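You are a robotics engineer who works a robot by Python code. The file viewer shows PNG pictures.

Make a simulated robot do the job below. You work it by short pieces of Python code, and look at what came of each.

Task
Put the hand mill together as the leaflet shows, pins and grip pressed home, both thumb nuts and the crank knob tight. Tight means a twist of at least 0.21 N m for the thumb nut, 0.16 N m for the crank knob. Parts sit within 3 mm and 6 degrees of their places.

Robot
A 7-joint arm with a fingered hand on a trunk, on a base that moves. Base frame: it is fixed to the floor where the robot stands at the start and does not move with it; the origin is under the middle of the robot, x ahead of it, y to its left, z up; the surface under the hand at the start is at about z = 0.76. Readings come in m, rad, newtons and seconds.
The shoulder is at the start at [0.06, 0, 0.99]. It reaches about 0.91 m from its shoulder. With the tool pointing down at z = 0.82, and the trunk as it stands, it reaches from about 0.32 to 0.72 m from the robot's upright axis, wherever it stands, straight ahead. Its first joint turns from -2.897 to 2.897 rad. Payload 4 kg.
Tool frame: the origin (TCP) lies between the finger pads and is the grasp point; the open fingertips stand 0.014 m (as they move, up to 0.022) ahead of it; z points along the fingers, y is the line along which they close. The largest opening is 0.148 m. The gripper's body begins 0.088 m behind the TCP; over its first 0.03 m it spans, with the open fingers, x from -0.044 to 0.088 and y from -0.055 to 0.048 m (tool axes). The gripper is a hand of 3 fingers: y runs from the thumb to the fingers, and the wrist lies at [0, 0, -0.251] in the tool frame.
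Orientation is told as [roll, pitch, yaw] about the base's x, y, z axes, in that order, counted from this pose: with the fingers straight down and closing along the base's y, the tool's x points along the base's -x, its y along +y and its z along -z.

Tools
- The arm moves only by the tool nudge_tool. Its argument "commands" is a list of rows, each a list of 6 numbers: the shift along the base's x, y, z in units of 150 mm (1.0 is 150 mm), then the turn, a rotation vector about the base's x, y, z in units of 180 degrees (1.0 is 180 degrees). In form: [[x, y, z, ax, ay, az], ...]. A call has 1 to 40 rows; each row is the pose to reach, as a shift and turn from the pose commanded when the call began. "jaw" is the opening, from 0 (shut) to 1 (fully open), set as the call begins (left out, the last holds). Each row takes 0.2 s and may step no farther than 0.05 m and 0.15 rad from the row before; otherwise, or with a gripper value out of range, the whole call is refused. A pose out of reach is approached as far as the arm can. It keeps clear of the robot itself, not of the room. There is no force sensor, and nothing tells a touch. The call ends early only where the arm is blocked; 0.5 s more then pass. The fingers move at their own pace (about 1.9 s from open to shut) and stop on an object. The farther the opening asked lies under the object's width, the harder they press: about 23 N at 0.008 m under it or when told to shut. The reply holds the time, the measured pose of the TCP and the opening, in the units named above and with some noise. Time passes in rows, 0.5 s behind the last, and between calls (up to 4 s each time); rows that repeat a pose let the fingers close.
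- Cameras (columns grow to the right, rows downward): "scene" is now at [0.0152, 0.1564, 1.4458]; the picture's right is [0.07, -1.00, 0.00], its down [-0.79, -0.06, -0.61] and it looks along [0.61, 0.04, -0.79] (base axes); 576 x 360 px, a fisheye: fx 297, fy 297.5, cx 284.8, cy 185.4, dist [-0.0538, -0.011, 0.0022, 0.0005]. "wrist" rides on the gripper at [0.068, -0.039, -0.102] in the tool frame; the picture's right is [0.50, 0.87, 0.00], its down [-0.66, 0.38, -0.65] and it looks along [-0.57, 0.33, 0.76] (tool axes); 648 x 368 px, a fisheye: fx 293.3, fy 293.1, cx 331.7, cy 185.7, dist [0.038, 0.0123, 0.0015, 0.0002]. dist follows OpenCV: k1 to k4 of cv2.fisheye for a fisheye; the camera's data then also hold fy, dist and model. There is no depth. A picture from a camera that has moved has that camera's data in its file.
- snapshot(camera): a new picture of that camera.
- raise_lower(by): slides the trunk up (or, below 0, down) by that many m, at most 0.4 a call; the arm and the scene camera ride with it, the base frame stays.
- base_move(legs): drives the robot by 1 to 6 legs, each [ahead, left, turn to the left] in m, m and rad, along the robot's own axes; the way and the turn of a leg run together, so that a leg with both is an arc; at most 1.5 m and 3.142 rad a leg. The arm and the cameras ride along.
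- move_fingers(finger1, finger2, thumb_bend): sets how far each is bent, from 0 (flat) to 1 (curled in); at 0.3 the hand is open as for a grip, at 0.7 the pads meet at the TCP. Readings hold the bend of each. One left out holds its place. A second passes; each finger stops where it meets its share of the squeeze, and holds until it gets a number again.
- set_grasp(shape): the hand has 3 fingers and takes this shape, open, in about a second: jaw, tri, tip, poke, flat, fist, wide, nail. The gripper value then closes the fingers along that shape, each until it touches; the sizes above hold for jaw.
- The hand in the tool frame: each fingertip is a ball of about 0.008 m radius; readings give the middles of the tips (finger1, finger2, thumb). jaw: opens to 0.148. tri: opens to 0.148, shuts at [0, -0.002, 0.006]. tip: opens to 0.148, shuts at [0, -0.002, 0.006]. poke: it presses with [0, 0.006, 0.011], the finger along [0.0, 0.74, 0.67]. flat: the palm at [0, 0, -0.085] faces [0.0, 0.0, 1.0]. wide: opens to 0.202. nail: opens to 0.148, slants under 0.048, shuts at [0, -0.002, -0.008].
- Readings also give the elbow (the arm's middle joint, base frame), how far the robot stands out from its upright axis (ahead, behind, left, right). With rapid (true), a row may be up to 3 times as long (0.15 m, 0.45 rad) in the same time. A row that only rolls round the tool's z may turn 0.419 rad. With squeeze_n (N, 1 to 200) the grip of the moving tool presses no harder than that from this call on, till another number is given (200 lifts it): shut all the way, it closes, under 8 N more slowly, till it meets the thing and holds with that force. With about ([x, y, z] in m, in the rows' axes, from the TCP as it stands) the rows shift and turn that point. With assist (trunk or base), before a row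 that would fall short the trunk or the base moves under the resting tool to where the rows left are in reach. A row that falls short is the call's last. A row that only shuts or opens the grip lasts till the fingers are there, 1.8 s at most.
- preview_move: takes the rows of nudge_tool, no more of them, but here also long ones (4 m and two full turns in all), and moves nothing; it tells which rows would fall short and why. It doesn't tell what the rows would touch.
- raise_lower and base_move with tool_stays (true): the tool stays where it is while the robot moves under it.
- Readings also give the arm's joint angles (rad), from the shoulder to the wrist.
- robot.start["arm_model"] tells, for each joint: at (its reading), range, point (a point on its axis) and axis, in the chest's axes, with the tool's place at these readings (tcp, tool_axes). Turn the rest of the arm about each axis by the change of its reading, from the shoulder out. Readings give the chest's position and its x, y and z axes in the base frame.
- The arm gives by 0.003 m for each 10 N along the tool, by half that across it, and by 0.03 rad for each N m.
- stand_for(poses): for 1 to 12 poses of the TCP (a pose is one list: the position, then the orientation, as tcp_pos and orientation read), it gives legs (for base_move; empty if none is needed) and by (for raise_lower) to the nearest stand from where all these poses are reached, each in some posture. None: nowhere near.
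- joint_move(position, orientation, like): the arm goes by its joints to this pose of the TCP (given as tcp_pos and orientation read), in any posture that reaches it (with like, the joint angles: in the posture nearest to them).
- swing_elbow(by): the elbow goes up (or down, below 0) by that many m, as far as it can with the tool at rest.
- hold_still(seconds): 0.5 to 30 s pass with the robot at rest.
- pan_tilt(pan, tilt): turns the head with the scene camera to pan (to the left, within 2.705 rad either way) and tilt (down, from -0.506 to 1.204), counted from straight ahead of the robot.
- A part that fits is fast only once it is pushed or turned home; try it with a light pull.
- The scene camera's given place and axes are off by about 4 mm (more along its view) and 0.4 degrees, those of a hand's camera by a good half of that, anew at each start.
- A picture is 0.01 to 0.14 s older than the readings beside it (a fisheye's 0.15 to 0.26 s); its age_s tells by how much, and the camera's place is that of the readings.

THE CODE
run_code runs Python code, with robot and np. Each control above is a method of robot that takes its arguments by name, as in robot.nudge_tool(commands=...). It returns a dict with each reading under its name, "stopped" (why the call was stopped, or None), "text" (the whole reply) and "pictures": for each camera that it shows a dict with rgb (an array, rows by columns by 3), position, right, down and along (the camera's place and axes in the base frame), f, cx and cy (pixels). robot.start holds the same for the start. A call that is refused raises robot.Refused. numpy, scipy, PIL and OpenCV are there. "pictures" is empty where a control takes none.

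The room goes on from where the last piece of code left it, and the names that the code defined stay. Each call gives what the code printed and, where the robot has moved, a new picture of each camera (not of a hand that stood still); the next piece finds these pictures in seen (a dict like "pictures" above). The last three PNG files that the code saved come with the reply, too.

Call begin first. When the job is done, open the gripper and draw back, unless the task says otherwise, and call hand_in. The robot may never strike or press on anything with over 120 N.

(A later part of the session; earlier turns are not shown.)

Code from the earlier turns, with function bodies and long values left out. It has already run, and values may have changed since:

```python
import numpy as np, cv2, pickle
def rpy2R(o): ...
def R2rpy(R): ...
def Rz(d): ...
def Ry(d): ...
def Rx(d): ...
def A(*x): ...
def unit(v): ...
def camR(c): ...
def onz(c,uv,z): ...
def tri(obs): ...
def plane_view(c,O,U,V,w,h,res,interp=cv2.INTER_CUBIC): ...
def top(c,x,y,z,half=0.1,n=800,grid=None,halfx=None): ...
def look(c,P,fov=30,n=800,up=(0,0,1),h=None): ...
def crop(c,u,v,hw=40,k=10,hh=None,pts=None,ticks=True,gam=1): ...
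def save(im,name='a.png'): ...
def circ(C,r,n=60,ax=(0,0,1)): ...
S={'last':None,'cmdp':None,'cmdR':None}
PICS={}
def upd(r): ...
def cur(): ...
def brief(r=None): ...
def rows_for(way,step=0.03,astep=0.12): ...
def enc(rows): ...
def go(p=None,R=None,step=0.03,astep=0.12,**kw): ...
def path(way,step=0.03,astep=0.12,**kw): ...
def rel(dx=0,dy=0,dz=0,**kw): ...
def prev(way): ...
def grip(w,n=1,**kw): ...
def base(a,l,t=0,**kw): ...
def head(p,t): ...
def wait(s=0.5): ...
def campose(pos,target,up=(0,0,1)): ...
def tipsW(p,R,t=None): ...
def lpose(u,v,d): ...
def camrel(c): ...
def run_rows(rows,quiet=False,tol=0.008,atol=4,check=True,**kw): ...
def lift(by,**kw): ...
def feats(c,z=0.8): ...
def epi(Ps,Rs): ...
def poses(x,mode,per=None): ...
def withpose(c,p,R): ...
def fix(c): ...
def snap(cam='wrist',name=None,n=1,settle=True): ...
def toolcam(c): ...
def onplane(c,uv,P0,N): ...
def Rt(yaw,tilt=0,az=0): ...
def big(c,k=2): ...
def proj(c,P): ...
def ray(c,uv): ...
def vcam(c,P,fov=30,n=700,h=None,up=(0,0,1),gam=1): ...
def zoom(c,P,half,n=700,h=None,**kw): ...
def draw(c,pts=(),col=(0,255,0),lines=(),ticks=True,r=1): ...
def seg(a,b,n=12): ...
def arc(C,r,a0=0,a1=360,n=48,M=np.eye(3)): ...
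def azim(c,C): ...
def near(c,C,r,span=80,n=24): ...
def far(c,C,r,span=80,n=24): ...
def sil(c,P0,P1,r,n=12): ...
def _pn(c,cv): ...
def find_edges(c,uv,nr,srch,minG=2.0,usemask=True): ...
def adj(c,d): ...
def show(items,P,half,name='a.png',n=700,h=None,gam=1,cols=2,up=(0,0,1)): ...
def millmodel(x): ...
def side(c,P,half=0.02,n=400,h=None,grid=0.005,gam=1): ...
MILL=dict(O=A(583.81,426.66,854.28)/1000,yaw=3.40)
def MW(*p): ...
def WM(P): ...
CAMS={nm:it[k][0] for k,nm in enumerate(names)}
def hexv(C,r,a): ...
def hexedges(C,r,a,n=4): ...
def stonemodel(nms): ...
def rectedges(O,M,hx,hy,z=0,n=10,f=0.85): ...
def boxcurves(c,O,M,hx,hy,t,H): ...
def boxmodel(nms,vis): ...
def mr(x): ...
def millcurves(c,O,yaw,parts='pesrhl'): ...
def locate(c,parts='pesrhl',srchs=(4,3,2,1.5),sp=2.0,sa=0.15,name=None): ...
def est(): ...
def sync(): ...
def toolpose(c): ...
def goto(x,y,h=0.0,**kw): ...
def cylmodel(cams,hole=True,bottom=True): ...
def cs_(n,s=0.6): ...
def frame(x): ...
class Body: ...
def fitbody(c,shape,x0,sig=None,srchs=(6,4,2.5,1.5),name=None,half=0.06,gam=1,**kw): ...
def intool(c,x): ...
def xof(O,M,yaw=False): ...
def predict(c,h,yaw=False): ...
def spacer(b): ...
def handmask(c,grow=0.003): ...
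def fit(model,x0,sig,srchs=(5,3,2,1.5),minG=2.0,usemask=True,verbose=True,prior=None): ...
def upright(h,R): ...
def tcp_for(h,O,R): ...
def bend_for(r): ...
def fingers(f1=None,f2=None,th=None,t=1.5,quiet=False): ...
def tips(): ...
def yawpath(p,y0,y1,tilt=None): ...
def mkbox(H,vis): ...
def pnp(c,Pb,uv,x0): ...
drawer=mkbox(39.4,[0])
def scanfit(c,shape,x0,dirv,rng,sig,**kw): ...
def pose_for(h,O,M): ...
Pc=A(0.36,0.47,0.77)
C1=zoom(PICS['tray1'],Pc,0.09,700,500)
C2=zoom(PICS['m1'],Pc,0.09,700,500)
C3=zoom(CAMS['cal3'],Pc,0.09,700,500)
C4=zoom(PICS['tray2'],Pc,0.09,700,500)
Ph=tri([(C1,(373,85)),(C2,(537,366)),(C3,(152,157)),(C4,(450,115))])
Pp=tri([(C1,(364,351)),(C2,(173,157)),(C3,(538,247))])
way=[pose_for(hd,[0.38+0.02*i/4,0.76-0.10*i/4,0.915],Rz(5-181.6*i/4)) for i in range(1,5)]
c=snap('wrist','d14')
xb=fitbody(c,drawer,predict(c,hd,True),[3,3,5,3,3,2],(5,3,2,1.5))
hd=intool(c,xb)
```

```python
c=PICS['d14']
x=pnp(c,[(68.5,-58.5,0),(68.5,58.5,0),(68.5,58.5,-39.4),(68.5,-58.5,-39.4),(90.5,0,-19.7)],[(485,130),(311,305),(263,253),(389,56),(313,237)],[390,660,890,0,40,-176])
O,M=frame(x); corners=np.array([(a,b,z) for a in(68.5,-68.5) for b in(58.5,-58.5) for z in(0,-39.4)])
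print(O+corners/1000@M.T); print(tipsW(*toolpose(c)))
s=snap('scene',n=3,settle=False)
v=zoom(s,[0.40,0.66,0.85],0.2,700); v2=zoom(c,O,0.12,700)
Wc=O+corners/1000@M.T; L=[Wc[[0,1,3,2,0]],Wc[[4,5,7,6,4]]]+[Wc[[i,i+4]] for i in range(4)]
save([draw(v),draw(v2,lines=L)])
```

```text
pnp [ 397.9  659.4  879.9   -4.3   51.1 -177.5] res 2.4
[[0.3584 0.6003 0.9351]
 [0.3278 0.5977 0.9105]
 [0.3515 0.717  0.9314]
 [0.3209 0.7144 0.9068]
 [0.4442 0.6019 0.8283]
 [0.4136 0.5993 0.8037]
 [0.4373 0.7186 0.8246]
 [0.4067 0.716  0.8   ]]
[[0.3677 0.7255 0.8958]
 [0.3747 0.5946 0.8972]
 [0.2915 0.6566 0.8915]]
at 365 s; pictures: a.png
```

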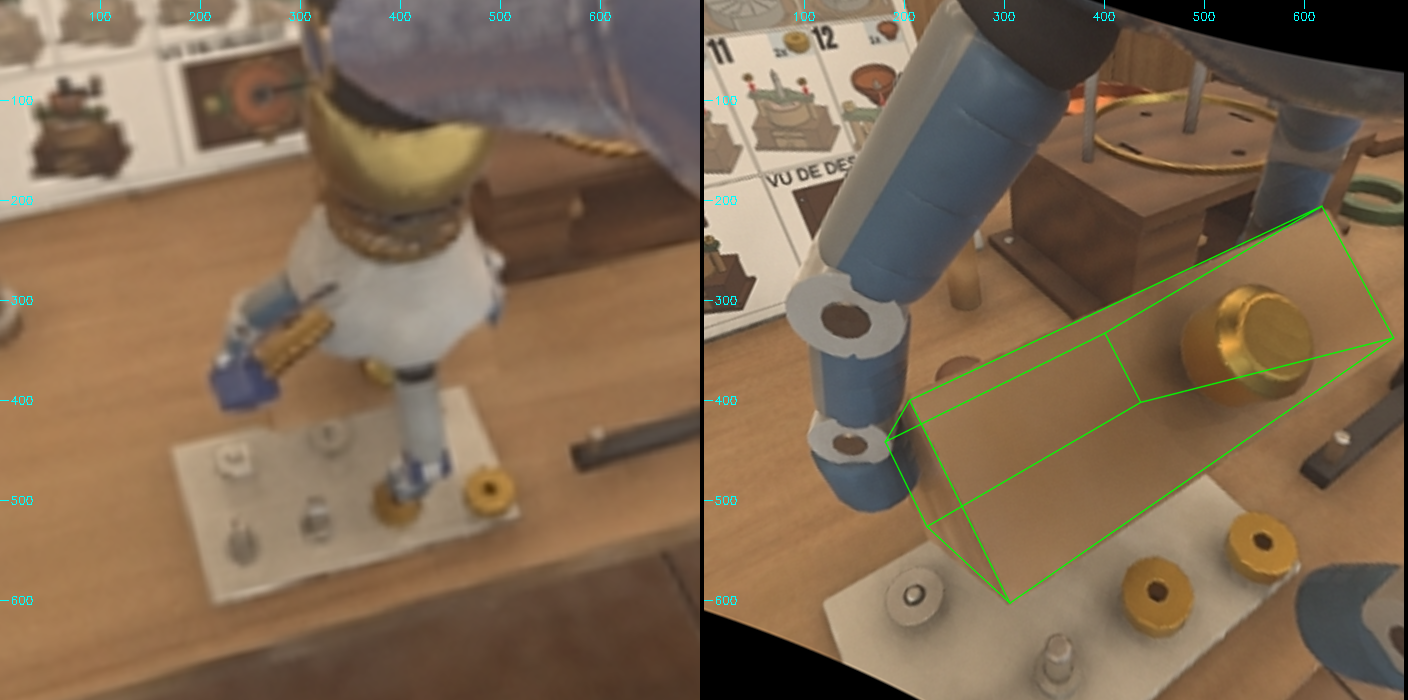

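```python
xh=x.copy(); hh=intool(c,xh)
path([(S['cmdp']+A(0,0,0.02),None),(A(0.385,0.885,0.9215),None)],step=0.01)
c=snap('wrist','d15'); tips()
O,M=frame(predict(c,hh,True)); Wc=O+corners/1000@M.T; print(Wc)
L=[Wc[[0,1,3,2,0]],Wc[[4,5,7,6,4]]]+[Wc[[i,i+4]] for i in range(4)]
save(draw(dict(c,rgb=c['rgb']),lines=L,ticks=False))
```

```text
at [0.3861 0.8848 0.9225] err mm [ 1.1 -0.2  1. ] rot err [-0.3  0.2  0. ] w 0.0869 q [-0.26  0.37  0.49  1.74 -0.24  1.04  0.79]
bend [0.34, 0.33, 0.44] r [75.  75.6 42.9] z [6.8 5.6 6.5] w 0.0869
[[0.4099 0.8273 0.9561]
 [0.3792 0.8248 0.9315]
 [0.4031 0.9441 0.9524]
 [0.3725 0.9415 0.9277]
 [0.4957 0.8289 0.8494]
 [0.4651 0.8263 0.8247]
 [0.489  0.9456 0.8457]
 [0.4584 0.9431 0.821 ]]
at 371 s; pictures: scene, wrist, a.png
```

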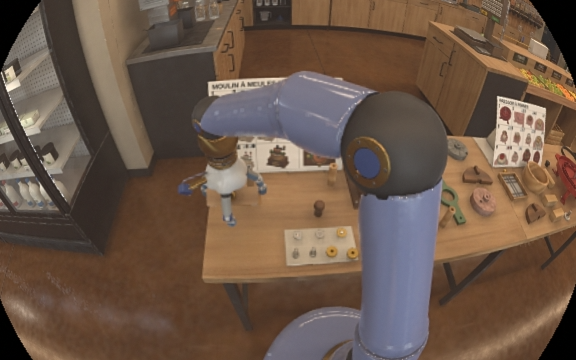

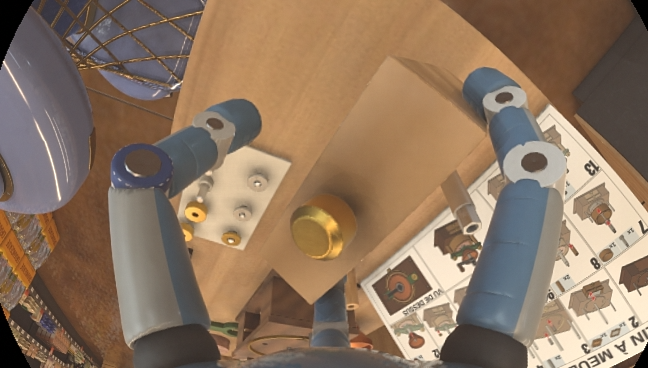

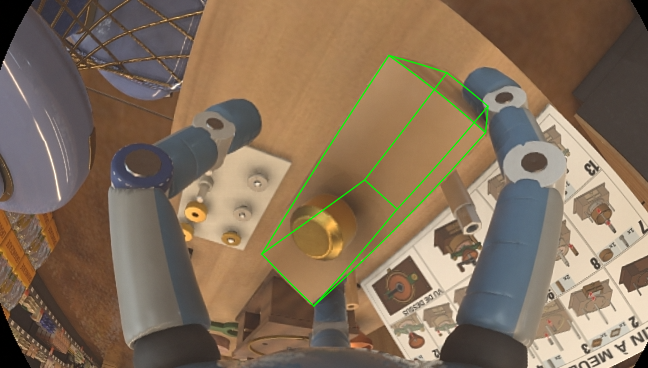

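```python
p0=S['cmdp']+A(0,0,-0.063); ex=Rz(3.4)@A(1,0,0)
way=[(p0+A(0,0,0.01),None,0.012),(p0,None,0.004)]
for a in np.linspace(67.7,22,14)[1:]:
    way.append((p0+ex*0.1016*(np.cos(np.radians(67.7))-np.cos(np.radians(a)))+A(0,0,0.1016*(np.sin(np.radians(a))-np.sin(np.radians(67.7)))),None,0.007))
path(way)
c=snap('wrist','d16'); tips()
```

```text
at [0.3292 0.8821 0.8029] err mm [-0.2  0.4  0.3] rot err [-0.  -0.1  0. ] w 0.0873 q [-0.37  0.45  0.42  2.05 -0.36  0.66  0.98]
bend [0.34, 0.33, 0.44] r [74.5 75.6 42.9] z [6.1 5.6 6.5] w 0.0873
at 376 s; pictures: scene, wrist
```

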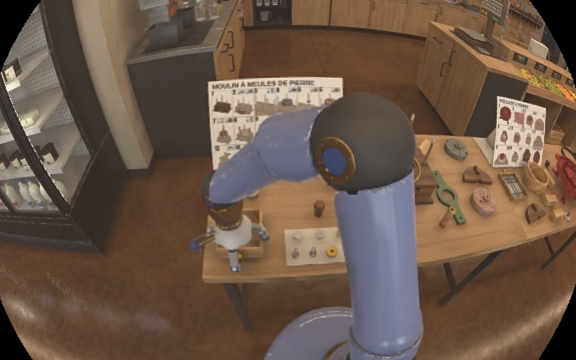

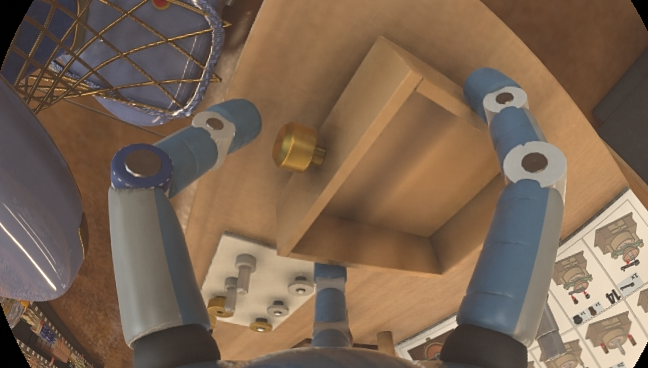

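```python
x=pnp(c,[(68.5,-58.5,0),(68.5,58.5,0),(-68.5,58.5,0),(68.5,-58.5,-39.4)],[(423,72),(279,256),(441,274),(383,36)],[395,885,810,0,10,-176])
xb=fitbody(c,drawer,x,[3,3,5,3,3,2],(3,2,1.5),name='a.png',half=0.12)
O,M=frame(xb); print((O+corners/1000@M.T)[:,2]); print((tipsW(*toolpose(c))-O)@M*1000)
```

```text
pnp [ 398.7  884.6  801.8   -0.8    8.  -177.6] res 1.2
fit n 27 of 90 med 0.09 in0.5 0.70 sd [0.41 0.51 1.03 0.67 0.2  0.25]
body [ 397.25  884.93  802.61    0.21    7.26 -176.29]
[0.8105 0.7715 0.8119 0.7728 0.7933 0.7542 0.7947 0.7556]
[[ 29.0511 -65.7533  -9.0038]
 [ 30.7171  64.8289  -6.9827]
 [108.2504  -2.2815 -23.4815]]
at 376 s; pictures: a.png
```

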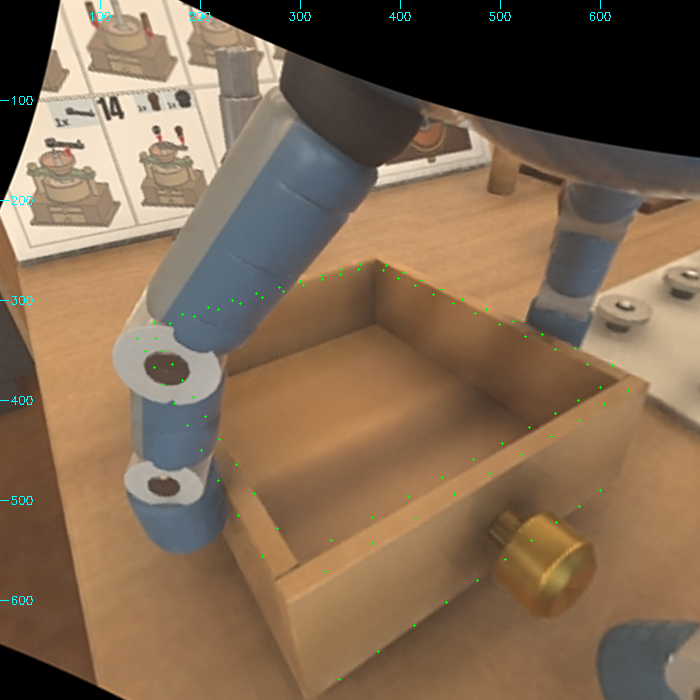

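```python
rel(dx=-0.002,dz=-0.010,step=0.003)
c=snap('wrist','d17'); xb=fitbody(c,drawer,[396,885,799,0,0,-176.3],[3,3,2,2,2,2],(5,3,2,1.5))
fingers(0.27,0.27,0.35,2); rel(dz=0.06,step=0.015); grip(0.148)
c=snap('wrist','d18'); xb=fitbody(c,drawer,[396,885,799.2,0,0,-176.3],[3,3,.5,.1,.1,2],(5,3,2,1.5),name='a.png',half=0.12); XD=xb
```

```text
at [0.3266 0.8816 0.7932] err mm [-0.8 -0.1  0.6] rot err [-0.  -0.1  0.1] w 0.0874 q [-0.39  0.47  0.4   2.06 -0.37  0.63  1.  ]
fit n 35 of 90 med 0.17 in0.5 0.97 sd [0.6  0.76 1.41 0.88 0.33 0.45]
body [ 397.55  885.19  798.98    0.18    0.08 -176.41]
bend [0.27, 0.27, 0.34] r [85.9 85.1 71.2] z [4.2 3.6 5.9] w 0.1201
at [0.3254 0.8835 0.8525] err mm [-2.   1.8 -0.1] rot err [0.  0.  0.2] w 0.1201 q [-0.3   0.35  0.5   2.01 -0.3   0.79  0.93]
at [0.3252 0.8834 0.8523] err mm [-2.2  1.7 -0.3] rot err [0.  0.  0.1] w 0.147 q [-0.3   0.36  0.5   2.01 -0.3   0.79  0.93]
fit n 58 of 90 med 0.12 in0.5 0.93 sd [0.11 0.11 0.21 0.09 0.09 0.1 ]
body [ 397.79  885.42  798.88   -0.02    0.07 -176.46]
at 383 s; pictures: scene, wrist, a.png
```

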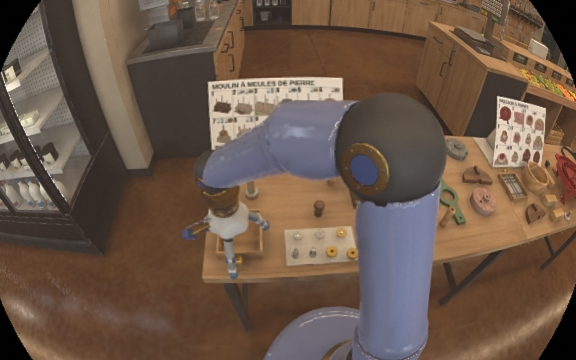

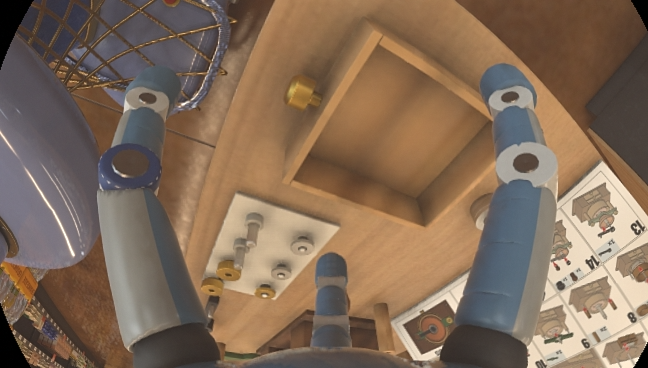

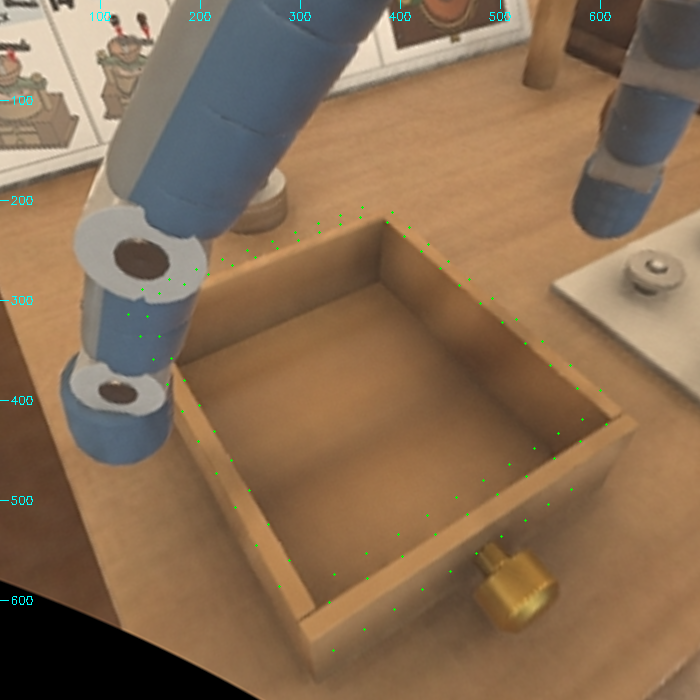

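```python
XD=scanfit(c,drawer,XD,Rz(3.5)@A(1,0,0),np.arange(-10,5,0.5),[3,3,.5,.1,.1,2],srchs=(1.5,1.2))
path([(A(0.34,0.86,0.92),None),(A(0.36,0.62,0.93),Rt(-40))])
goto(-0.06,0.36)
path([(A(0.36,0.4137,0.92),Rt(-10)),(A(0.3595,0.4137,0.83),Rt(4.6))],jaw=0.06/0.148)
c=snap('wrist','ck1',n=2)
def crankm(x):
    out=[]
    for k,cc in enumerate([PICS['ck1'],PICS['tray1'],PICS['m1'],CAMS['cal3']]):
        b=Body(adj(cc,x[13+6*k:19+6*k]),*frame([x[0],x[1],x[2],0,0,x[3]])); R,rh,ah,H,wa,za,L,lp,zp=x[4:13]
        cv=[b.circ(0,R)]+b.hexa(0,rh,ah)+[b.seg((25,s*wa,za),(L-18,s*wa,za),10) for s in(1,-1)]+[b.circ(zp,2.8,8,lp,0),b.seg((L,-wa*.6,za),(L,wa*.6,za),3)]
        if k in(0,1,3): cv.append(b.near(-H,R,40,6))
        out.append((b.c,cv))
    return out
xk=fit(crankm,np.r_[359.5,413.7,778.6,94.6,18.3,10.3,0,19,8,-10,111,103.4,11,np.zeros(24)],np.r_[np.ones(13)*2,cs_(4)],(3,2,1.5)); print(xk[:13])
show(crankm(xk),[0.356,0.46,0.775],0.085,h=500)
```

```text
fit n 68 of 90 med 0.14 in0.5 0.90 sd [0.09 0.09 0.19 0.09 0.08 0.09]
body [ 392.25  885.04  798.81   -0.08    0.15 -176.53]
at [0.3583 0.6203 0.9289] err mm [-1.7  0.3 -1.1] rot err [ 0.1  0.2 -0.1] w 0.1472 q [ 0.28  0.06  0.29  2.09 -0.02  1.   -0.85]
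t 387.8 tcp [0.3436, 0.3681, 0.929] rpy [ -0.2   0.1 -40.5] w 0.1472 bend [0.3, 0.3, 0.31] q [ 0.28  0.06  0.3   2.09 -0.02  1.   -0.84] stop None
[-0.0632, 0.3664, -0.001]
at [0.3596 0.4108 0.8293] err mm [ 0.1 -2.9 -0.7] rot err [-0.1 -0.  -0.1] w 0.0588 q [ 0.21  0.3   0.38  2.16 -0.17  0.71 -1.37]
fit n 286 of 334 med 0.25 in0.5 0.74 sd [0.4  0.42 0.65 0.09 0.07 0.09]
[359.3662 413.4509 778.7852  94.5641  16.7512  10.3077  -0.5874  20.4642   8.0354 -10.1643 114.5643 103.4959  11.2091]
at 392 s; pictures: scene, wrist, a.png
```

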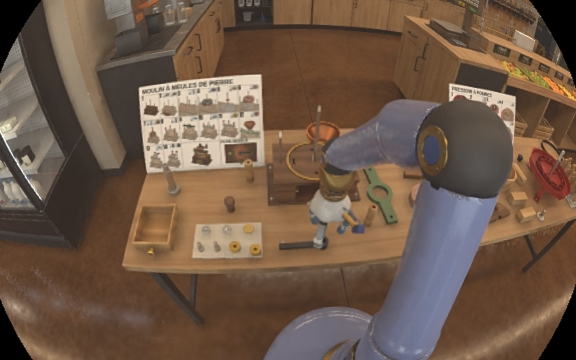

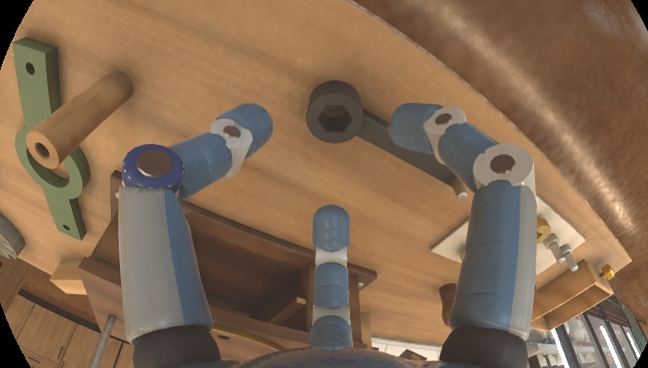

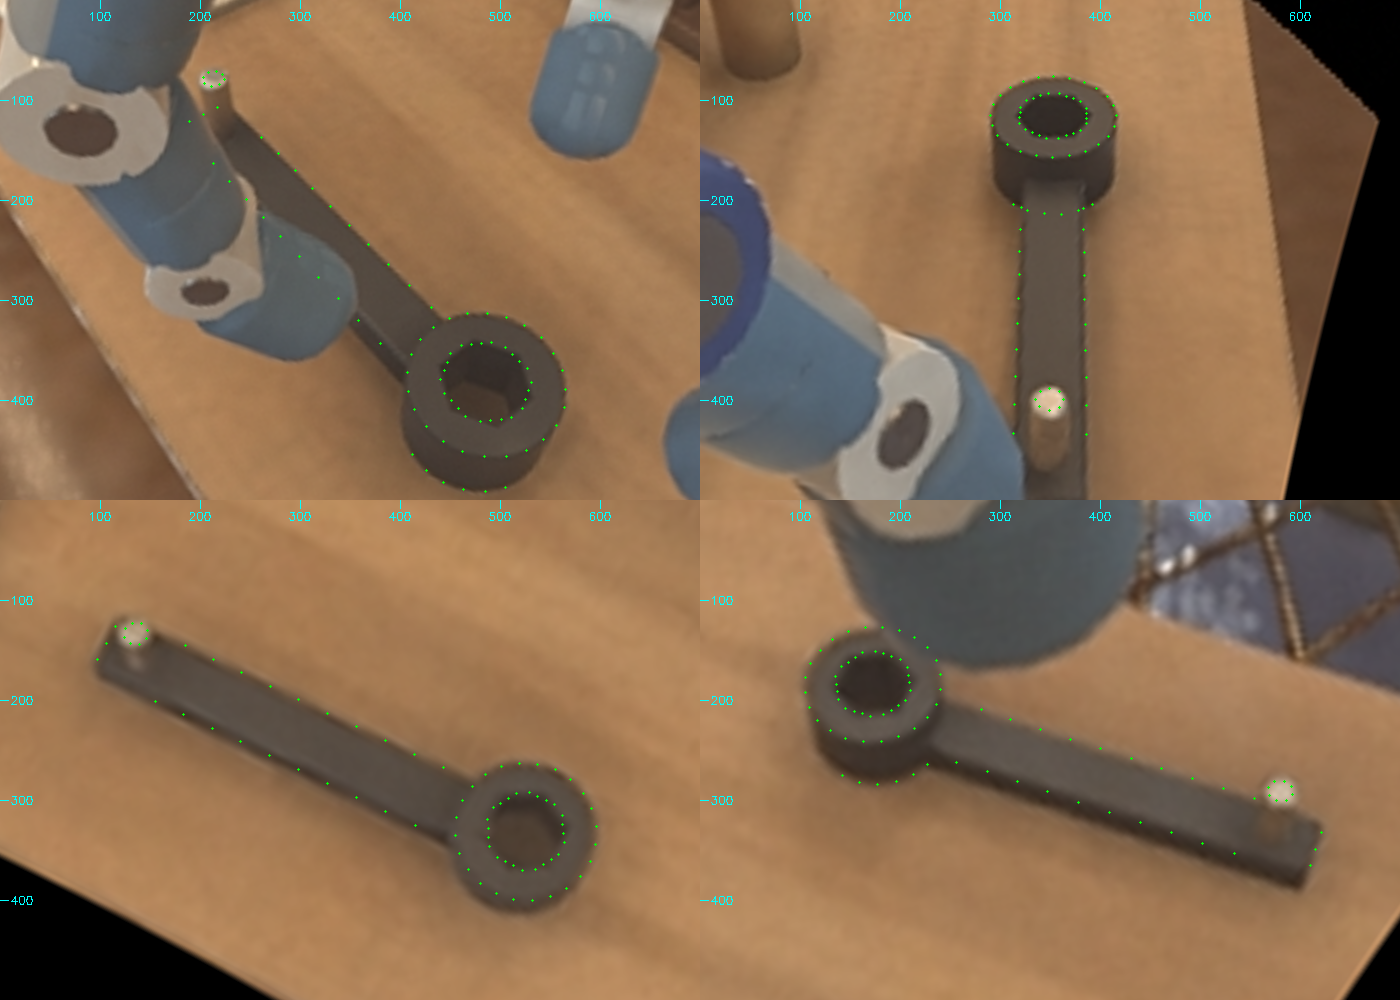

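```python
x0=xk.copy(); x0[6]=30; x0[7]=20; x0[10]=111
xk=fit(crankm,x0,np.r_[np.ones(13)*2,cs_(4)],(2,1.5,1.2)); print(xk[:13])
def crank(b): return [b.circ(0,16.8,30)]+b.hexa(0,xk[5],30)+[b.seg((25,s*8,-10.2),(96,s*8,-10.2),12) for s in(1,-1)]+[b.circ(11.2,2.8,8,103.5,0),b.near(-20,16.8,45,8)]
c=PICS['ck1']; xc=fitbody(c,crank,[359.4,413.5,778.8,0,0,94.56],[3,3,.3,.05,.05,2],(3,2,1.5))
off=toolpose(c)[0]-S['cmdp']; print(off)
go(A(xc[0]/1000-off[0],xc[1]/1000-off[1],0.7785-off[2]),step=0.012)
grip(0.044); grip(0.0,squeeze_n=15); wait(1); tips()
c=snap('wrist','ck2'); xc=fitbody(c,crank,xc,[3,3,1,1,1,3],(5,3,2,1.5)); hc=intool(c,xc)
rel(dz=0.015,step=0.005)
c=snap('wrist','ck3'); xc=fitbody(c,crank,predict(c,hc,True),[3,3,2,3,3,3],(5,3,2,1.5),name='a.png',half=0.1); hc=intool(c,xc); print(hc); tips()
```

```text
fit n 281 of 334 med 0.13 in0.5 0.87 sd [0.4  0.42 0.65 0.09 0.08 0.06]
[359.2666 413.4142 778.7084  94.4895  16.7867  10.2851  30.2207  20.1621   8.0463 -10.0379 111.3011 103.4237  11.2304]
fit n 66 of 94 med 0.17 in0.5 0.94 sd [0.12 0.09 0.24 0.05 0.05 0.25]
body [358.76 413.65 778.66   0.    -0.    94.29]
[ 0.0001 -0.0025 -0.001 ]
at [0.3596 0.4142 0.779 ] err mm [ 0.9 -2.  -0.5] rot err [-0.1 -0.  -0.1] w 0.0589 q [ 0.15  0.42  0.33  2.2  -0.25  0.56 -1.29]
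at [0.3578 0.4138 0.7807] err mm [-0.9 -2.4  1.2] rot err [-0.1 -0.  -0.1] w 0.0442 q [ 0.15  0.41  0.33  2.2  -0.25  0.56 -1.29]
at [0.3578 0.4137 0.7802] err mm [-0.9 -2.5  0.7] rot err [-0.1 -0.  -0.1] w 0.0258 q [ 0.15  0.42  0.33  2.2  -0.25  0.56 -1.29]
bend [0.64, 0.63, 0.62] r [19.2 19.7 21.8] z [5.9 5.7 6.1] w 0.0264
fit n 45 of 94 med 0.10 in0.5 0.98 sd [0.17 0.12 0.26 0.47 0.39 0.6 ]
body [358.36 414.14 779.04   0.14   0.15  93.75]
at [0.3584 0.4145 0.795 ] err mm [-0.3 -1.7  0.5] rot err [-0.1  0.  -0.1] w 0.0265 q [ 0.17  0.38  0.35  2.19 -0.23  0.61 -1.31]
fit n 44 of 94 med 0.16 in0.5 1.00 sd [0.19 0.13 0.3  0.55 0.49 0.62]
body [360.23 415.34 794.06  -2.46   0.42  93.76]
(array([-0.0011,  0.    ,  0.0005]), array([[-0.0112,  0.9999, -0.0095],
       [ 0.9992,  0.0115,  0.0387],
       [ 0.0388, -0.009 , -0.9992]]))
bend [0.64, 0.64, 0.62] r [19.2 19.7 20.9] z [5.9 5.7 4.7] w 0.0265
at 399 s; pictures: scene, wrist, a.png
```

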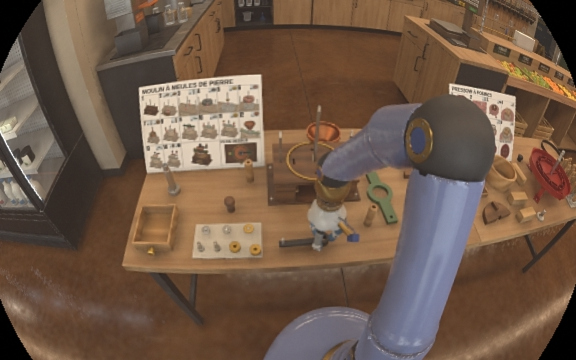

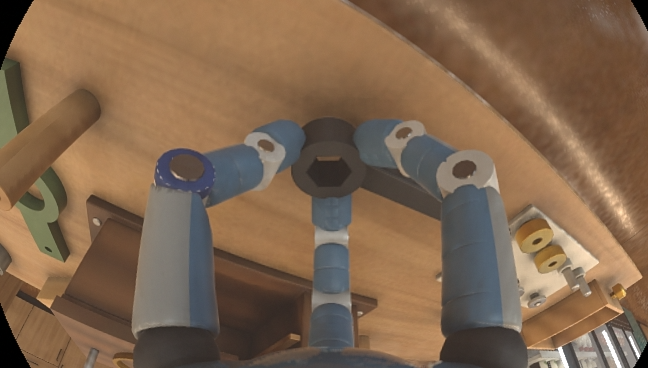

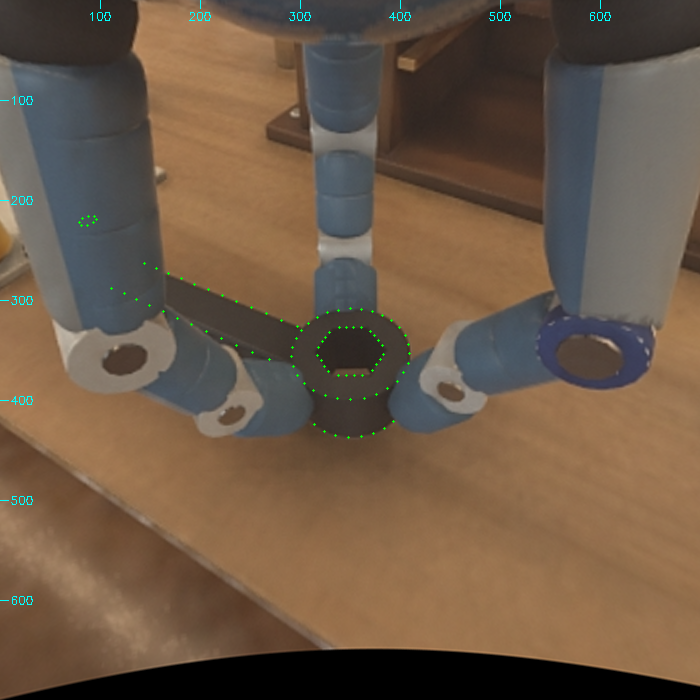

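```python
path([(A(0.36,0.414,0.875),None),(A(0.362,0.09,0.875),None),(A(0.362,0.09,0.795),None)],step=0.015)
c=snap('wrist','ck4'); xc=fitbody(c,crank,predict(c,hc,True),[3,3,2,3,3,3],(5,3,2,1.5)); hc=intool(c,xc)
rel(dz=(779.0-xc[2])/1000,step=0.004)
c=snap('wrist','ck5'); xc=fitbody(c,crank,predict(c,hc,True),[3,3,2,3,3,3],(5,3,2,1.5))
grip(0.036); grip(0.06); rel(dz=0.06,step=0.015)
c=snap('wrist','ck6'); XC=fitbody(c,crank,[xc[0],xc[1],778.7,0,0,xc[5]],[3,3,.5,.05,.05,3],(5,3,2,1.5),name='a.png',half=0.1)
```

```text
at [0.3619 0.0897 0.7947] err mm [-0.1 -0.3 -0.3] rot err [ 0.2  0.  -0.2] w 0.0258 q [ 0.76  0.56  0.14  1.83 -0.11  0.76 -2.22]
fit n 44 of 94 med 0.11 in0.5 0.91 sd [0.17 0.13 0.27 0.58 0.44 0.61]
body [363.72  88.86 793.55  -1.85  -0.27  93.73]
at [0.3624 0.0889 0.7816] err mm [ 0.4 -1.1  1.1] rot err [ 0.3  0.  -0.2] w 0.0259 q [ 0.76  0.59  0.14  1.83 -0.11  0.72 -2.21]
fit n 45 of 94 med 0.12 in0.5 0.98 sd [0.18 0.13 0.28 0.55 0.45 0.6 ]
body [363.4   87.28 781.24  -0.66   0.07  93.95]
at [0.3625 0.089  0.7818] err mm [ 0.5 -1.   1.3] rot err [ 0.3 -0.  -0.2] w 0.0362 q [ 0.76  0.6   0.14  1.83 -0.11  0.73 -2.21]
at [0.3625 0.089  0.7817] err mm [ 0.5 -1.   1.2] rot err [ 0.3 -0.  -0.2] w 0.0591 q [ 0.76  0.6   0.14  1.83 -0.11  0.73 -2.21]
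at [0.3631 0.0864 0.8429] err mm [ 1.1 -3.6  2.4] rot err [ 0.3 -0.  -0.2] w 0.0593 q [ 0.78  0.48  0.16  1.79 -0.09  0.88 -2.23]
fit n 69 of 94 med 0.21 in0.5 0.90 sd [0.15 0.11 0.35 0.05 0.05 0.22]
body [363.46  87.05 779.05  -0.     0.    94.15]
at 412 s; pictures: scene, wrist, a.png
```

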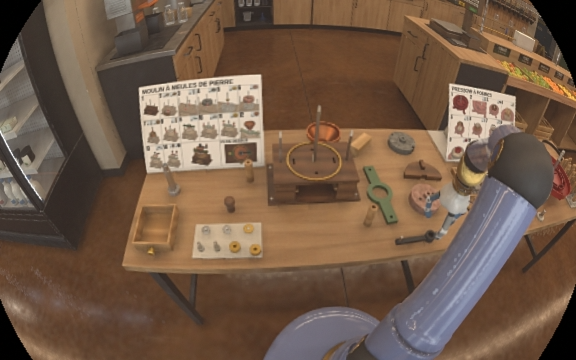

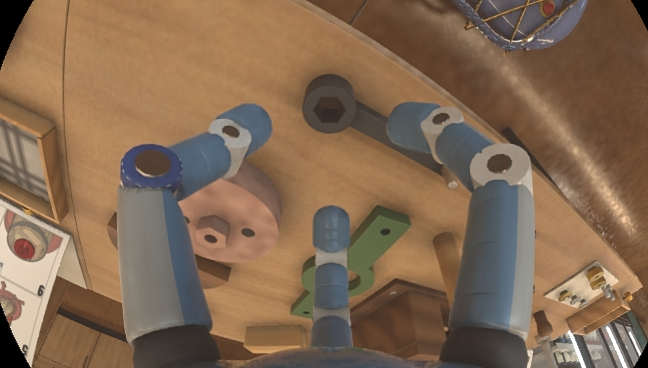

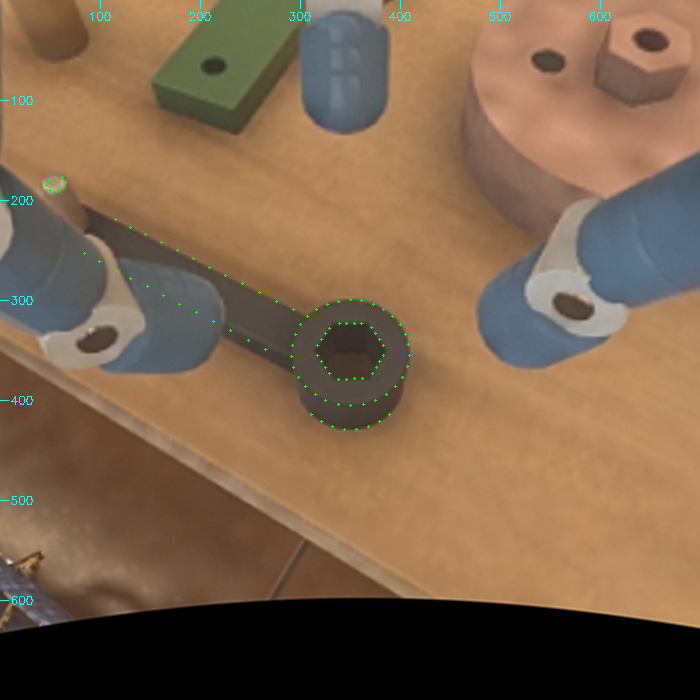

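```python
path([(A(0.362,0.09,0.94),None),(A(0.37,0.36,0.96),Rt(-40))],jaw=1.0)
goto(-0.07,0.62)
O,M=frame(XD); pg=O+M@A(0.040,0,0)
path([(A(pg[0],pg[1]-0.05,0.93),Rt(-86.5)),(A(pg[0],pg[1],0.84),Rt(-86.5))])
c=snap('wrist','e1'); xb=fitbody(c,drawer,XD,[3,3,.5,.1,.1,2],(2,1.5,1.2)); off=toolpose(c)[0]-S['cmdp']; print(off)
O,M=frame(xb); pg=O+M@A(0.040,0,0); pg[2]=0.788
go(pg-off,step=0.012)
c=snap('wrist','e2'); xb=fitbody(c,drawer,xb,[3,3,.5,.1,.1,2],(2,1.5,1.2)); print(intool(c,xb)[0]*1000); tips()
grip(0.098,squeeze_n=20); tips(); wait(2); tips()
c=snap('wrist','e3'); xb=scanfit(c,drawer,xb,Rz(3.5)@A(1,0,0),np.arange(-10,25,0.5),[3,3,.5,.5,.5,2],srchs=(2,1.5,1.2),name='a.png',half=0.12); hd=intool(c,xb); print(hd[0]*1000); tips()
```

```text
at [0.372  0.3588 0.9616] err mm [ 2.  -1.2  1.6] rot err [-0.2 -0.  -0.3] w 0.1474 q [ 0.32  0.1   0.32  1.94 -0.04  1.11 -0.85]
t 417.2 tcp [0.366, 0.6101, 0.9608] rpy [  0.    0.  -40.2] w 0.1474 bend [0.3, 0.3, 0.3] q [ 0.32  0.1   0.32  1.94 -0.04  1.11 -0.86] stop None
[-0.0664, 0.6211, -0.003]
at [0.3551 0.8829 0.8399] err mm [ 2.8  0.3 -0.1] rot err [-0.2  0.1  0. ] w 0.1474 q [-0.32  0.49  0.4   1.83 -0.25  0.87  0.78]
fit n 77 of 90 med 0.17 in0.5 0.95 sd [0.06 0.07 0.14 0.09 0.08 0.08]
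body [ 393.05  883.76  798.27   -0.15    0.24 -176.63]
[ 0.0027  0.0004 -0.0006]
at [0.3527 0.8832 0.7884] err mm [ 2.2  2.2 -0.2] rot err [-0.2 -0.   0. ] w 0.1474 q [-0.35  0.58  0.36  1.88 -0.3   0.74  0.81]
fit n 44 of 90 med 0.09 in0.5 0.98 sd [0.08 0.39 0.25 0.1  0.08 0.09]
body [ 393.31  882.86  798.32   -0.16    0.23 -176.44]
[ -3.328   40.3089 -10.9209]
bend [0.3, 0.3, 0.3] r [82.1 82.2 81.4] z [5.9 6.  6.1] w 0.1474
at [0.3526 0.883  0.7885] err mm [ 2.1  2.  -0.1] rot err [-0.2 -0.   0. ] w 0.1321 q [-0.35  0.58  0.36  1.88 -0.3   0.74  0.81]
bend [0.32, 0.31, 0.38] r [78.2 79.9 60.2] z [6.1 5.9 6. ] w 0.1321
bend [0.35, 0.34, 0.39] r [71.4 73.9 59.3] z [7.6 7.3 7.3] w 0.1271
fit n 57 of 90 med 0.16 in0.5 0.96 sd [0.06 0.14 0.3  0.25 0.1  0.08]
body [ 389.83  884.61  798.01   -0.24    0.24 -175.21]
[-1.3907 37.0108 -9.4791]
bend [0.35, 0.34, 0.39] r [71.4 73.9 59.3] z [7.6 7.3 7.3] w 0.1271
at 428 s; pictures: scene, wrist, a.png
```

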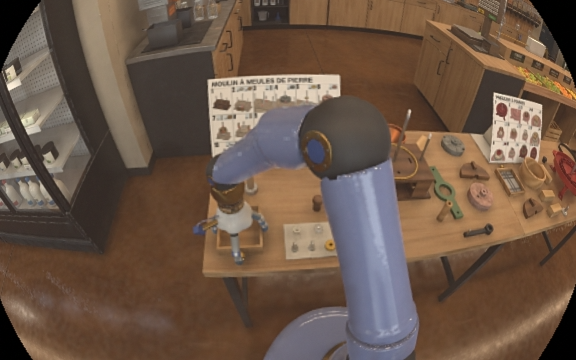

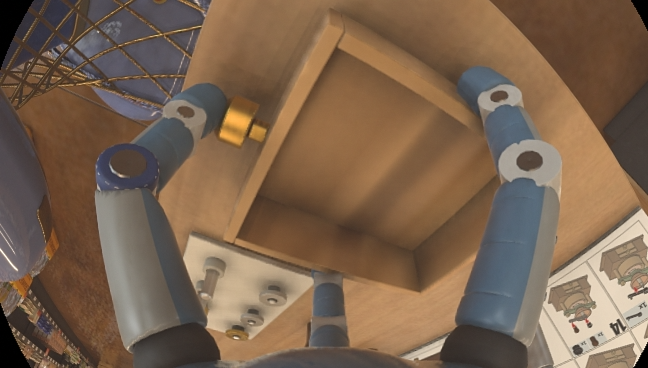

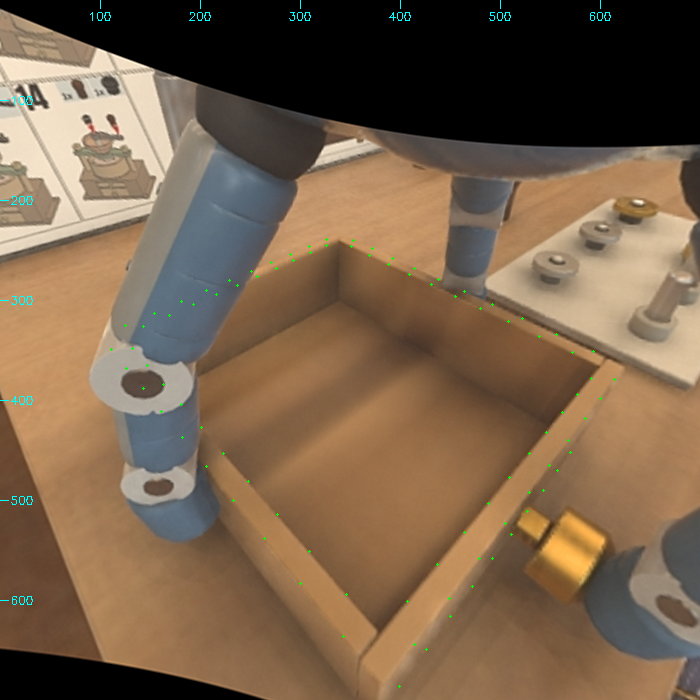

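```python
rel(dz=0.02,step=0.006)
c=snap('wrist','e4'); xb=fitbody(c,drawer,predict(c,hd,True),[3,3,3,3,3,2],(3,2,1.5)); hd=intool(c,xb); print(hd[0]*1000); tips()
assert abs(xb[4])<4 and abs(xb[3])<4
Md=Rz(MILL['yaw']+180)
way=[pose_for(hd,[0.392,0.884,0.875],Md),pose_for(hd,MW(-180,200,20),Md),pose_for(hd,MW(-175,0,20),Md),pose_for(hd,MW(-168,0,-35),Md)]
path(way,step=0.015,astep=0.05)
c=snap('wrist','e5',n=2); tips()
d,dx=locate(c,'pesrhl',name='b.png')
xb=fitbody(d,drawer,predict(d,hd,True),[3,3,3,3,3,2],(3,2,1.5),name='a.png',half=0.14); hd=intool(d,xb); print(hd[0]*1000, WM(xb[:3]/1000))
```

```text
at [0.3522 0.8823 0.8097] err mm [1.7 1.3 1.1] rot err [-0.1  0.1  0.1] w 0.1271 q [-0.34  0.54  0.38  1.87 -0.27  0.79  0.8 ]
fit n 58 of 90 med 0.25 in0.5 0.93 sd [0.07 0.15 0.39 0.34 0.1  0.07]
body [ 389.21  884.12  817.02   -1.02    0.1  -175.45]
[-1.6114 37.2564 -8.7704]
bend [0.35, 0.34, 0.39] r [71.4 73.9 59.3] z [7.6 7.3 7.3] w 0.1271
at [0.3801 0.4187 0.8114] err mm [1.3 1.9 0.9] rot err [0.1 0.1 0.2] w 0.1277 q [ 0.6   0.49  0.15  1.9  -0.08  0.77 -0.46]
bend [0.35, 0.34, 0.39] r [72.  74.5 58.1] z [6.2 6.9 7.6] w 0.1277
fit n 51 of 240 med 0.14 in0.5 0.82 sd [0.73 0.74 0.5  0.11 0.08 0.17]
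camera correction [ 0.55  0.03  0.52 -0.   -0.01  0.01]
fit n 50 of 90 med 0.16 in0.5 0.82 sd [0.1  0.14 0.47 0.41 0.14 0.1 ]
body [ 419.45  418.81  819.26   -0.64   -0.33 -176.07]
[-1.5664 38.4838 -7.8784] [-164.5326    1.9112  -35.0204]
at 439 s; pictures: scene, wrist, b.png, a.png
```

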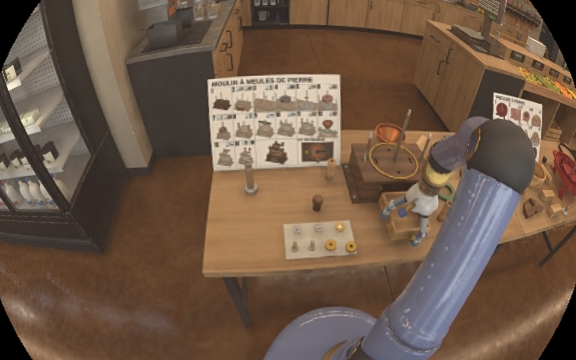

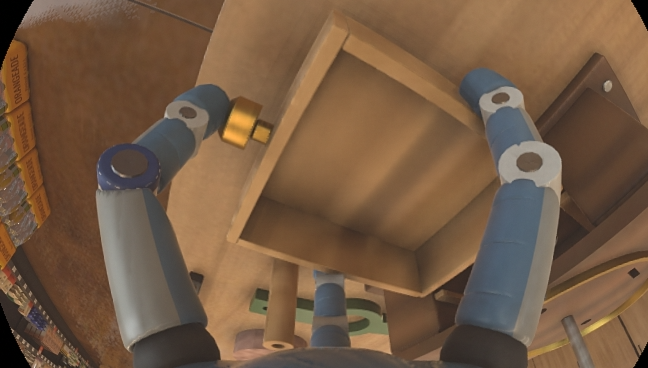

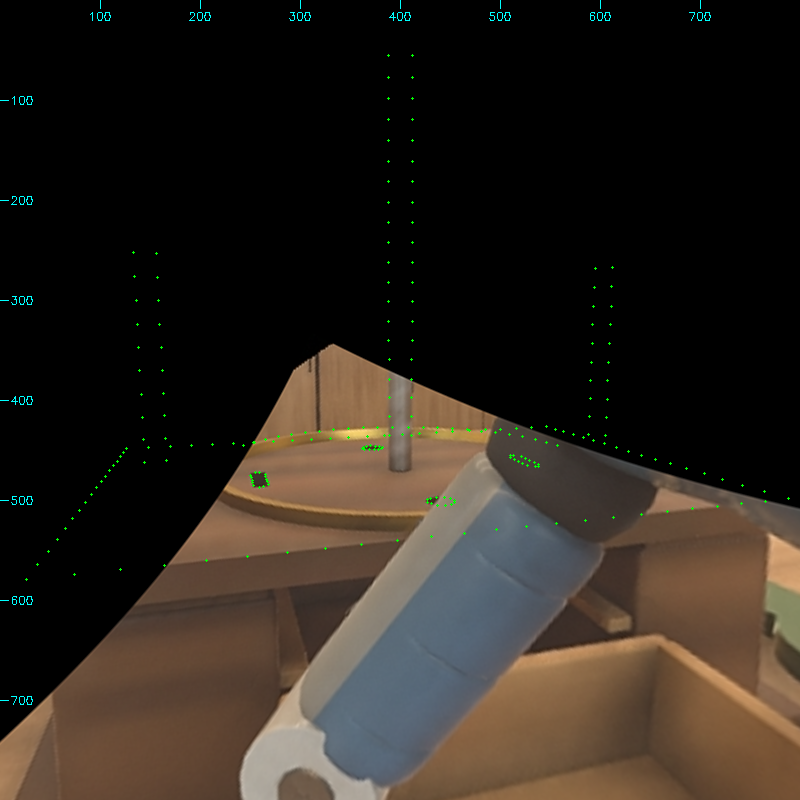

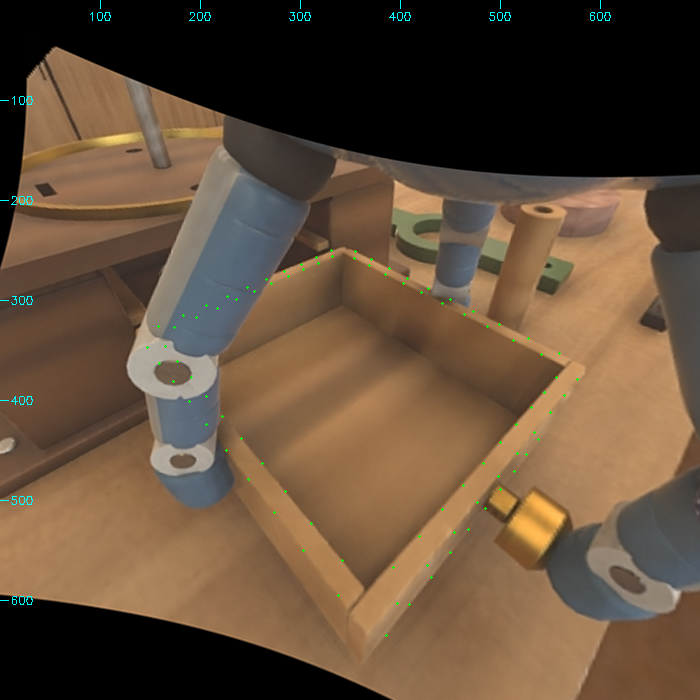

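```python
def frontcurves(c,p,sel='all'):
    Xf,hw,Zf,Zrt,Zrb,Yr,Xb,Zt,Yb,Ys,Xr,Zp=p
    b=Body(c,MILL['O'],Rz(MILL['yaw'])); cv=[]
    for s in(1,-1):
        cv+=[b.seg((Xf,s*hw,Zf+5),(Xf,s*hw,Zrb-4),8),b.seg((Xf,s*hw,Zrt+4),(Xf,s*hw,-19),4),
             b.seg((Xr,s*(Yr+2),Zrt),(Xr,s*(hw-2),Zrt),3),b.seg((Xr,s*(Yr+2),Zrb),(Xr,s*(hw-2),Zrb),3),b.seg((Xr,s*Yr,Zrt-1.5),(Xr,s*Yr,Zrb+1.5),2),
             b.seg((Xf,s*(hw+5),Zf),(Xf,s*(Ys-5),Zf),8),b.seg((Xf,s*Ys,Zf+5),(Xf,s*Ys,-20),8),b.seg((Xb+4,s*Yb,Zf),(Xb+45,s*Yb,Zf),5),b.seg((Xr+4,s*Yr,Zrt),(Xr+25,s*Yr,Zrt),4)]
    cv+=[b.seg((Xb,-Yb+5,Zf),(Xb,Yb-5,Zf),24),b.seg((Xb,-Yb+5,Zt),(Xb,Yb-5,Zt),24),b.seg((-82.68,-110,Zp),(-82.68,-20,Zp),8),b.seg((-82.68,20,Zp),(-82.68,110,Zp),8)]
    return cv
fc=[CAMS['front1'],CAMS['front2'],locate(PICS['m1'])[0],CAMS['cal8'],d]
def fm(x):
    out=[]
    for k,c0 in enumerate(fc):
        c=adj(c0,x[12+6*k:18+6*k]); out.append((c,frontcurves(c,x[:12])+millcurves(c,MILL['O'],MILL['yaw'])))
    return out
xf=fit(fm,np.r_[-79,59.8,-86,-37,-42.5,50.5,-83.5,-94,139.5,116,-79,-12,np.zeros(30)],np.r_[np.ones(12)*2,cs_(5,0.6)],(2.5,2,1.5,1.2),minG=1.0); print(xf[:12]); print(S['sd'][:12]); print(np.round(xf[12:].reshape(-1,6),2))
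it=fm(xf); show([it[0],it[1]],MW(-80,0,-45),0.15,'a.png',1300,650,gam=0.7,cols=1)
FP=xf[:12]
```

```text
fit n 226 of 240 med 0.17 in0.5 0.91 sd [0.5  0.64 0.68 0.05 0.09 0.08]
camera correction [ 1.12 -0.07  0.08 -0.04  0.1   0.07]
fit n 1360 of 1970 med 0.14 in0.5 0.92 sd [0.16 0.1  0.19 0.19 0.21 0.12]
[-79.3435  59.9764 -86.8179 -37.8489 -42.9314  50.7438 -84.008  -94.1798 139.8943 116.9029 -77.4321  -9.9565]
[0.1615 0.0986 0.1874 0.1927 0.2066 0.1248 0.1775 0.2082 0.1435 0.1329 0.2139 0.0974]
[[-0.11 -0.03  0.08  0.01  0.01  0.  ]
 [ 0.26 -0.08  0.01 -0.01  0.03 -0.01]
 [ 0.23 -0.01 -0.18  0.   -0.01 -0.  ]
 [ 0.09  0.02 -0.07 -0.01  0.    0.02]
 [-0.42  0.2   0.2   0.07  0.02 -0.04]]
at 439 s; pictures: a.png
```

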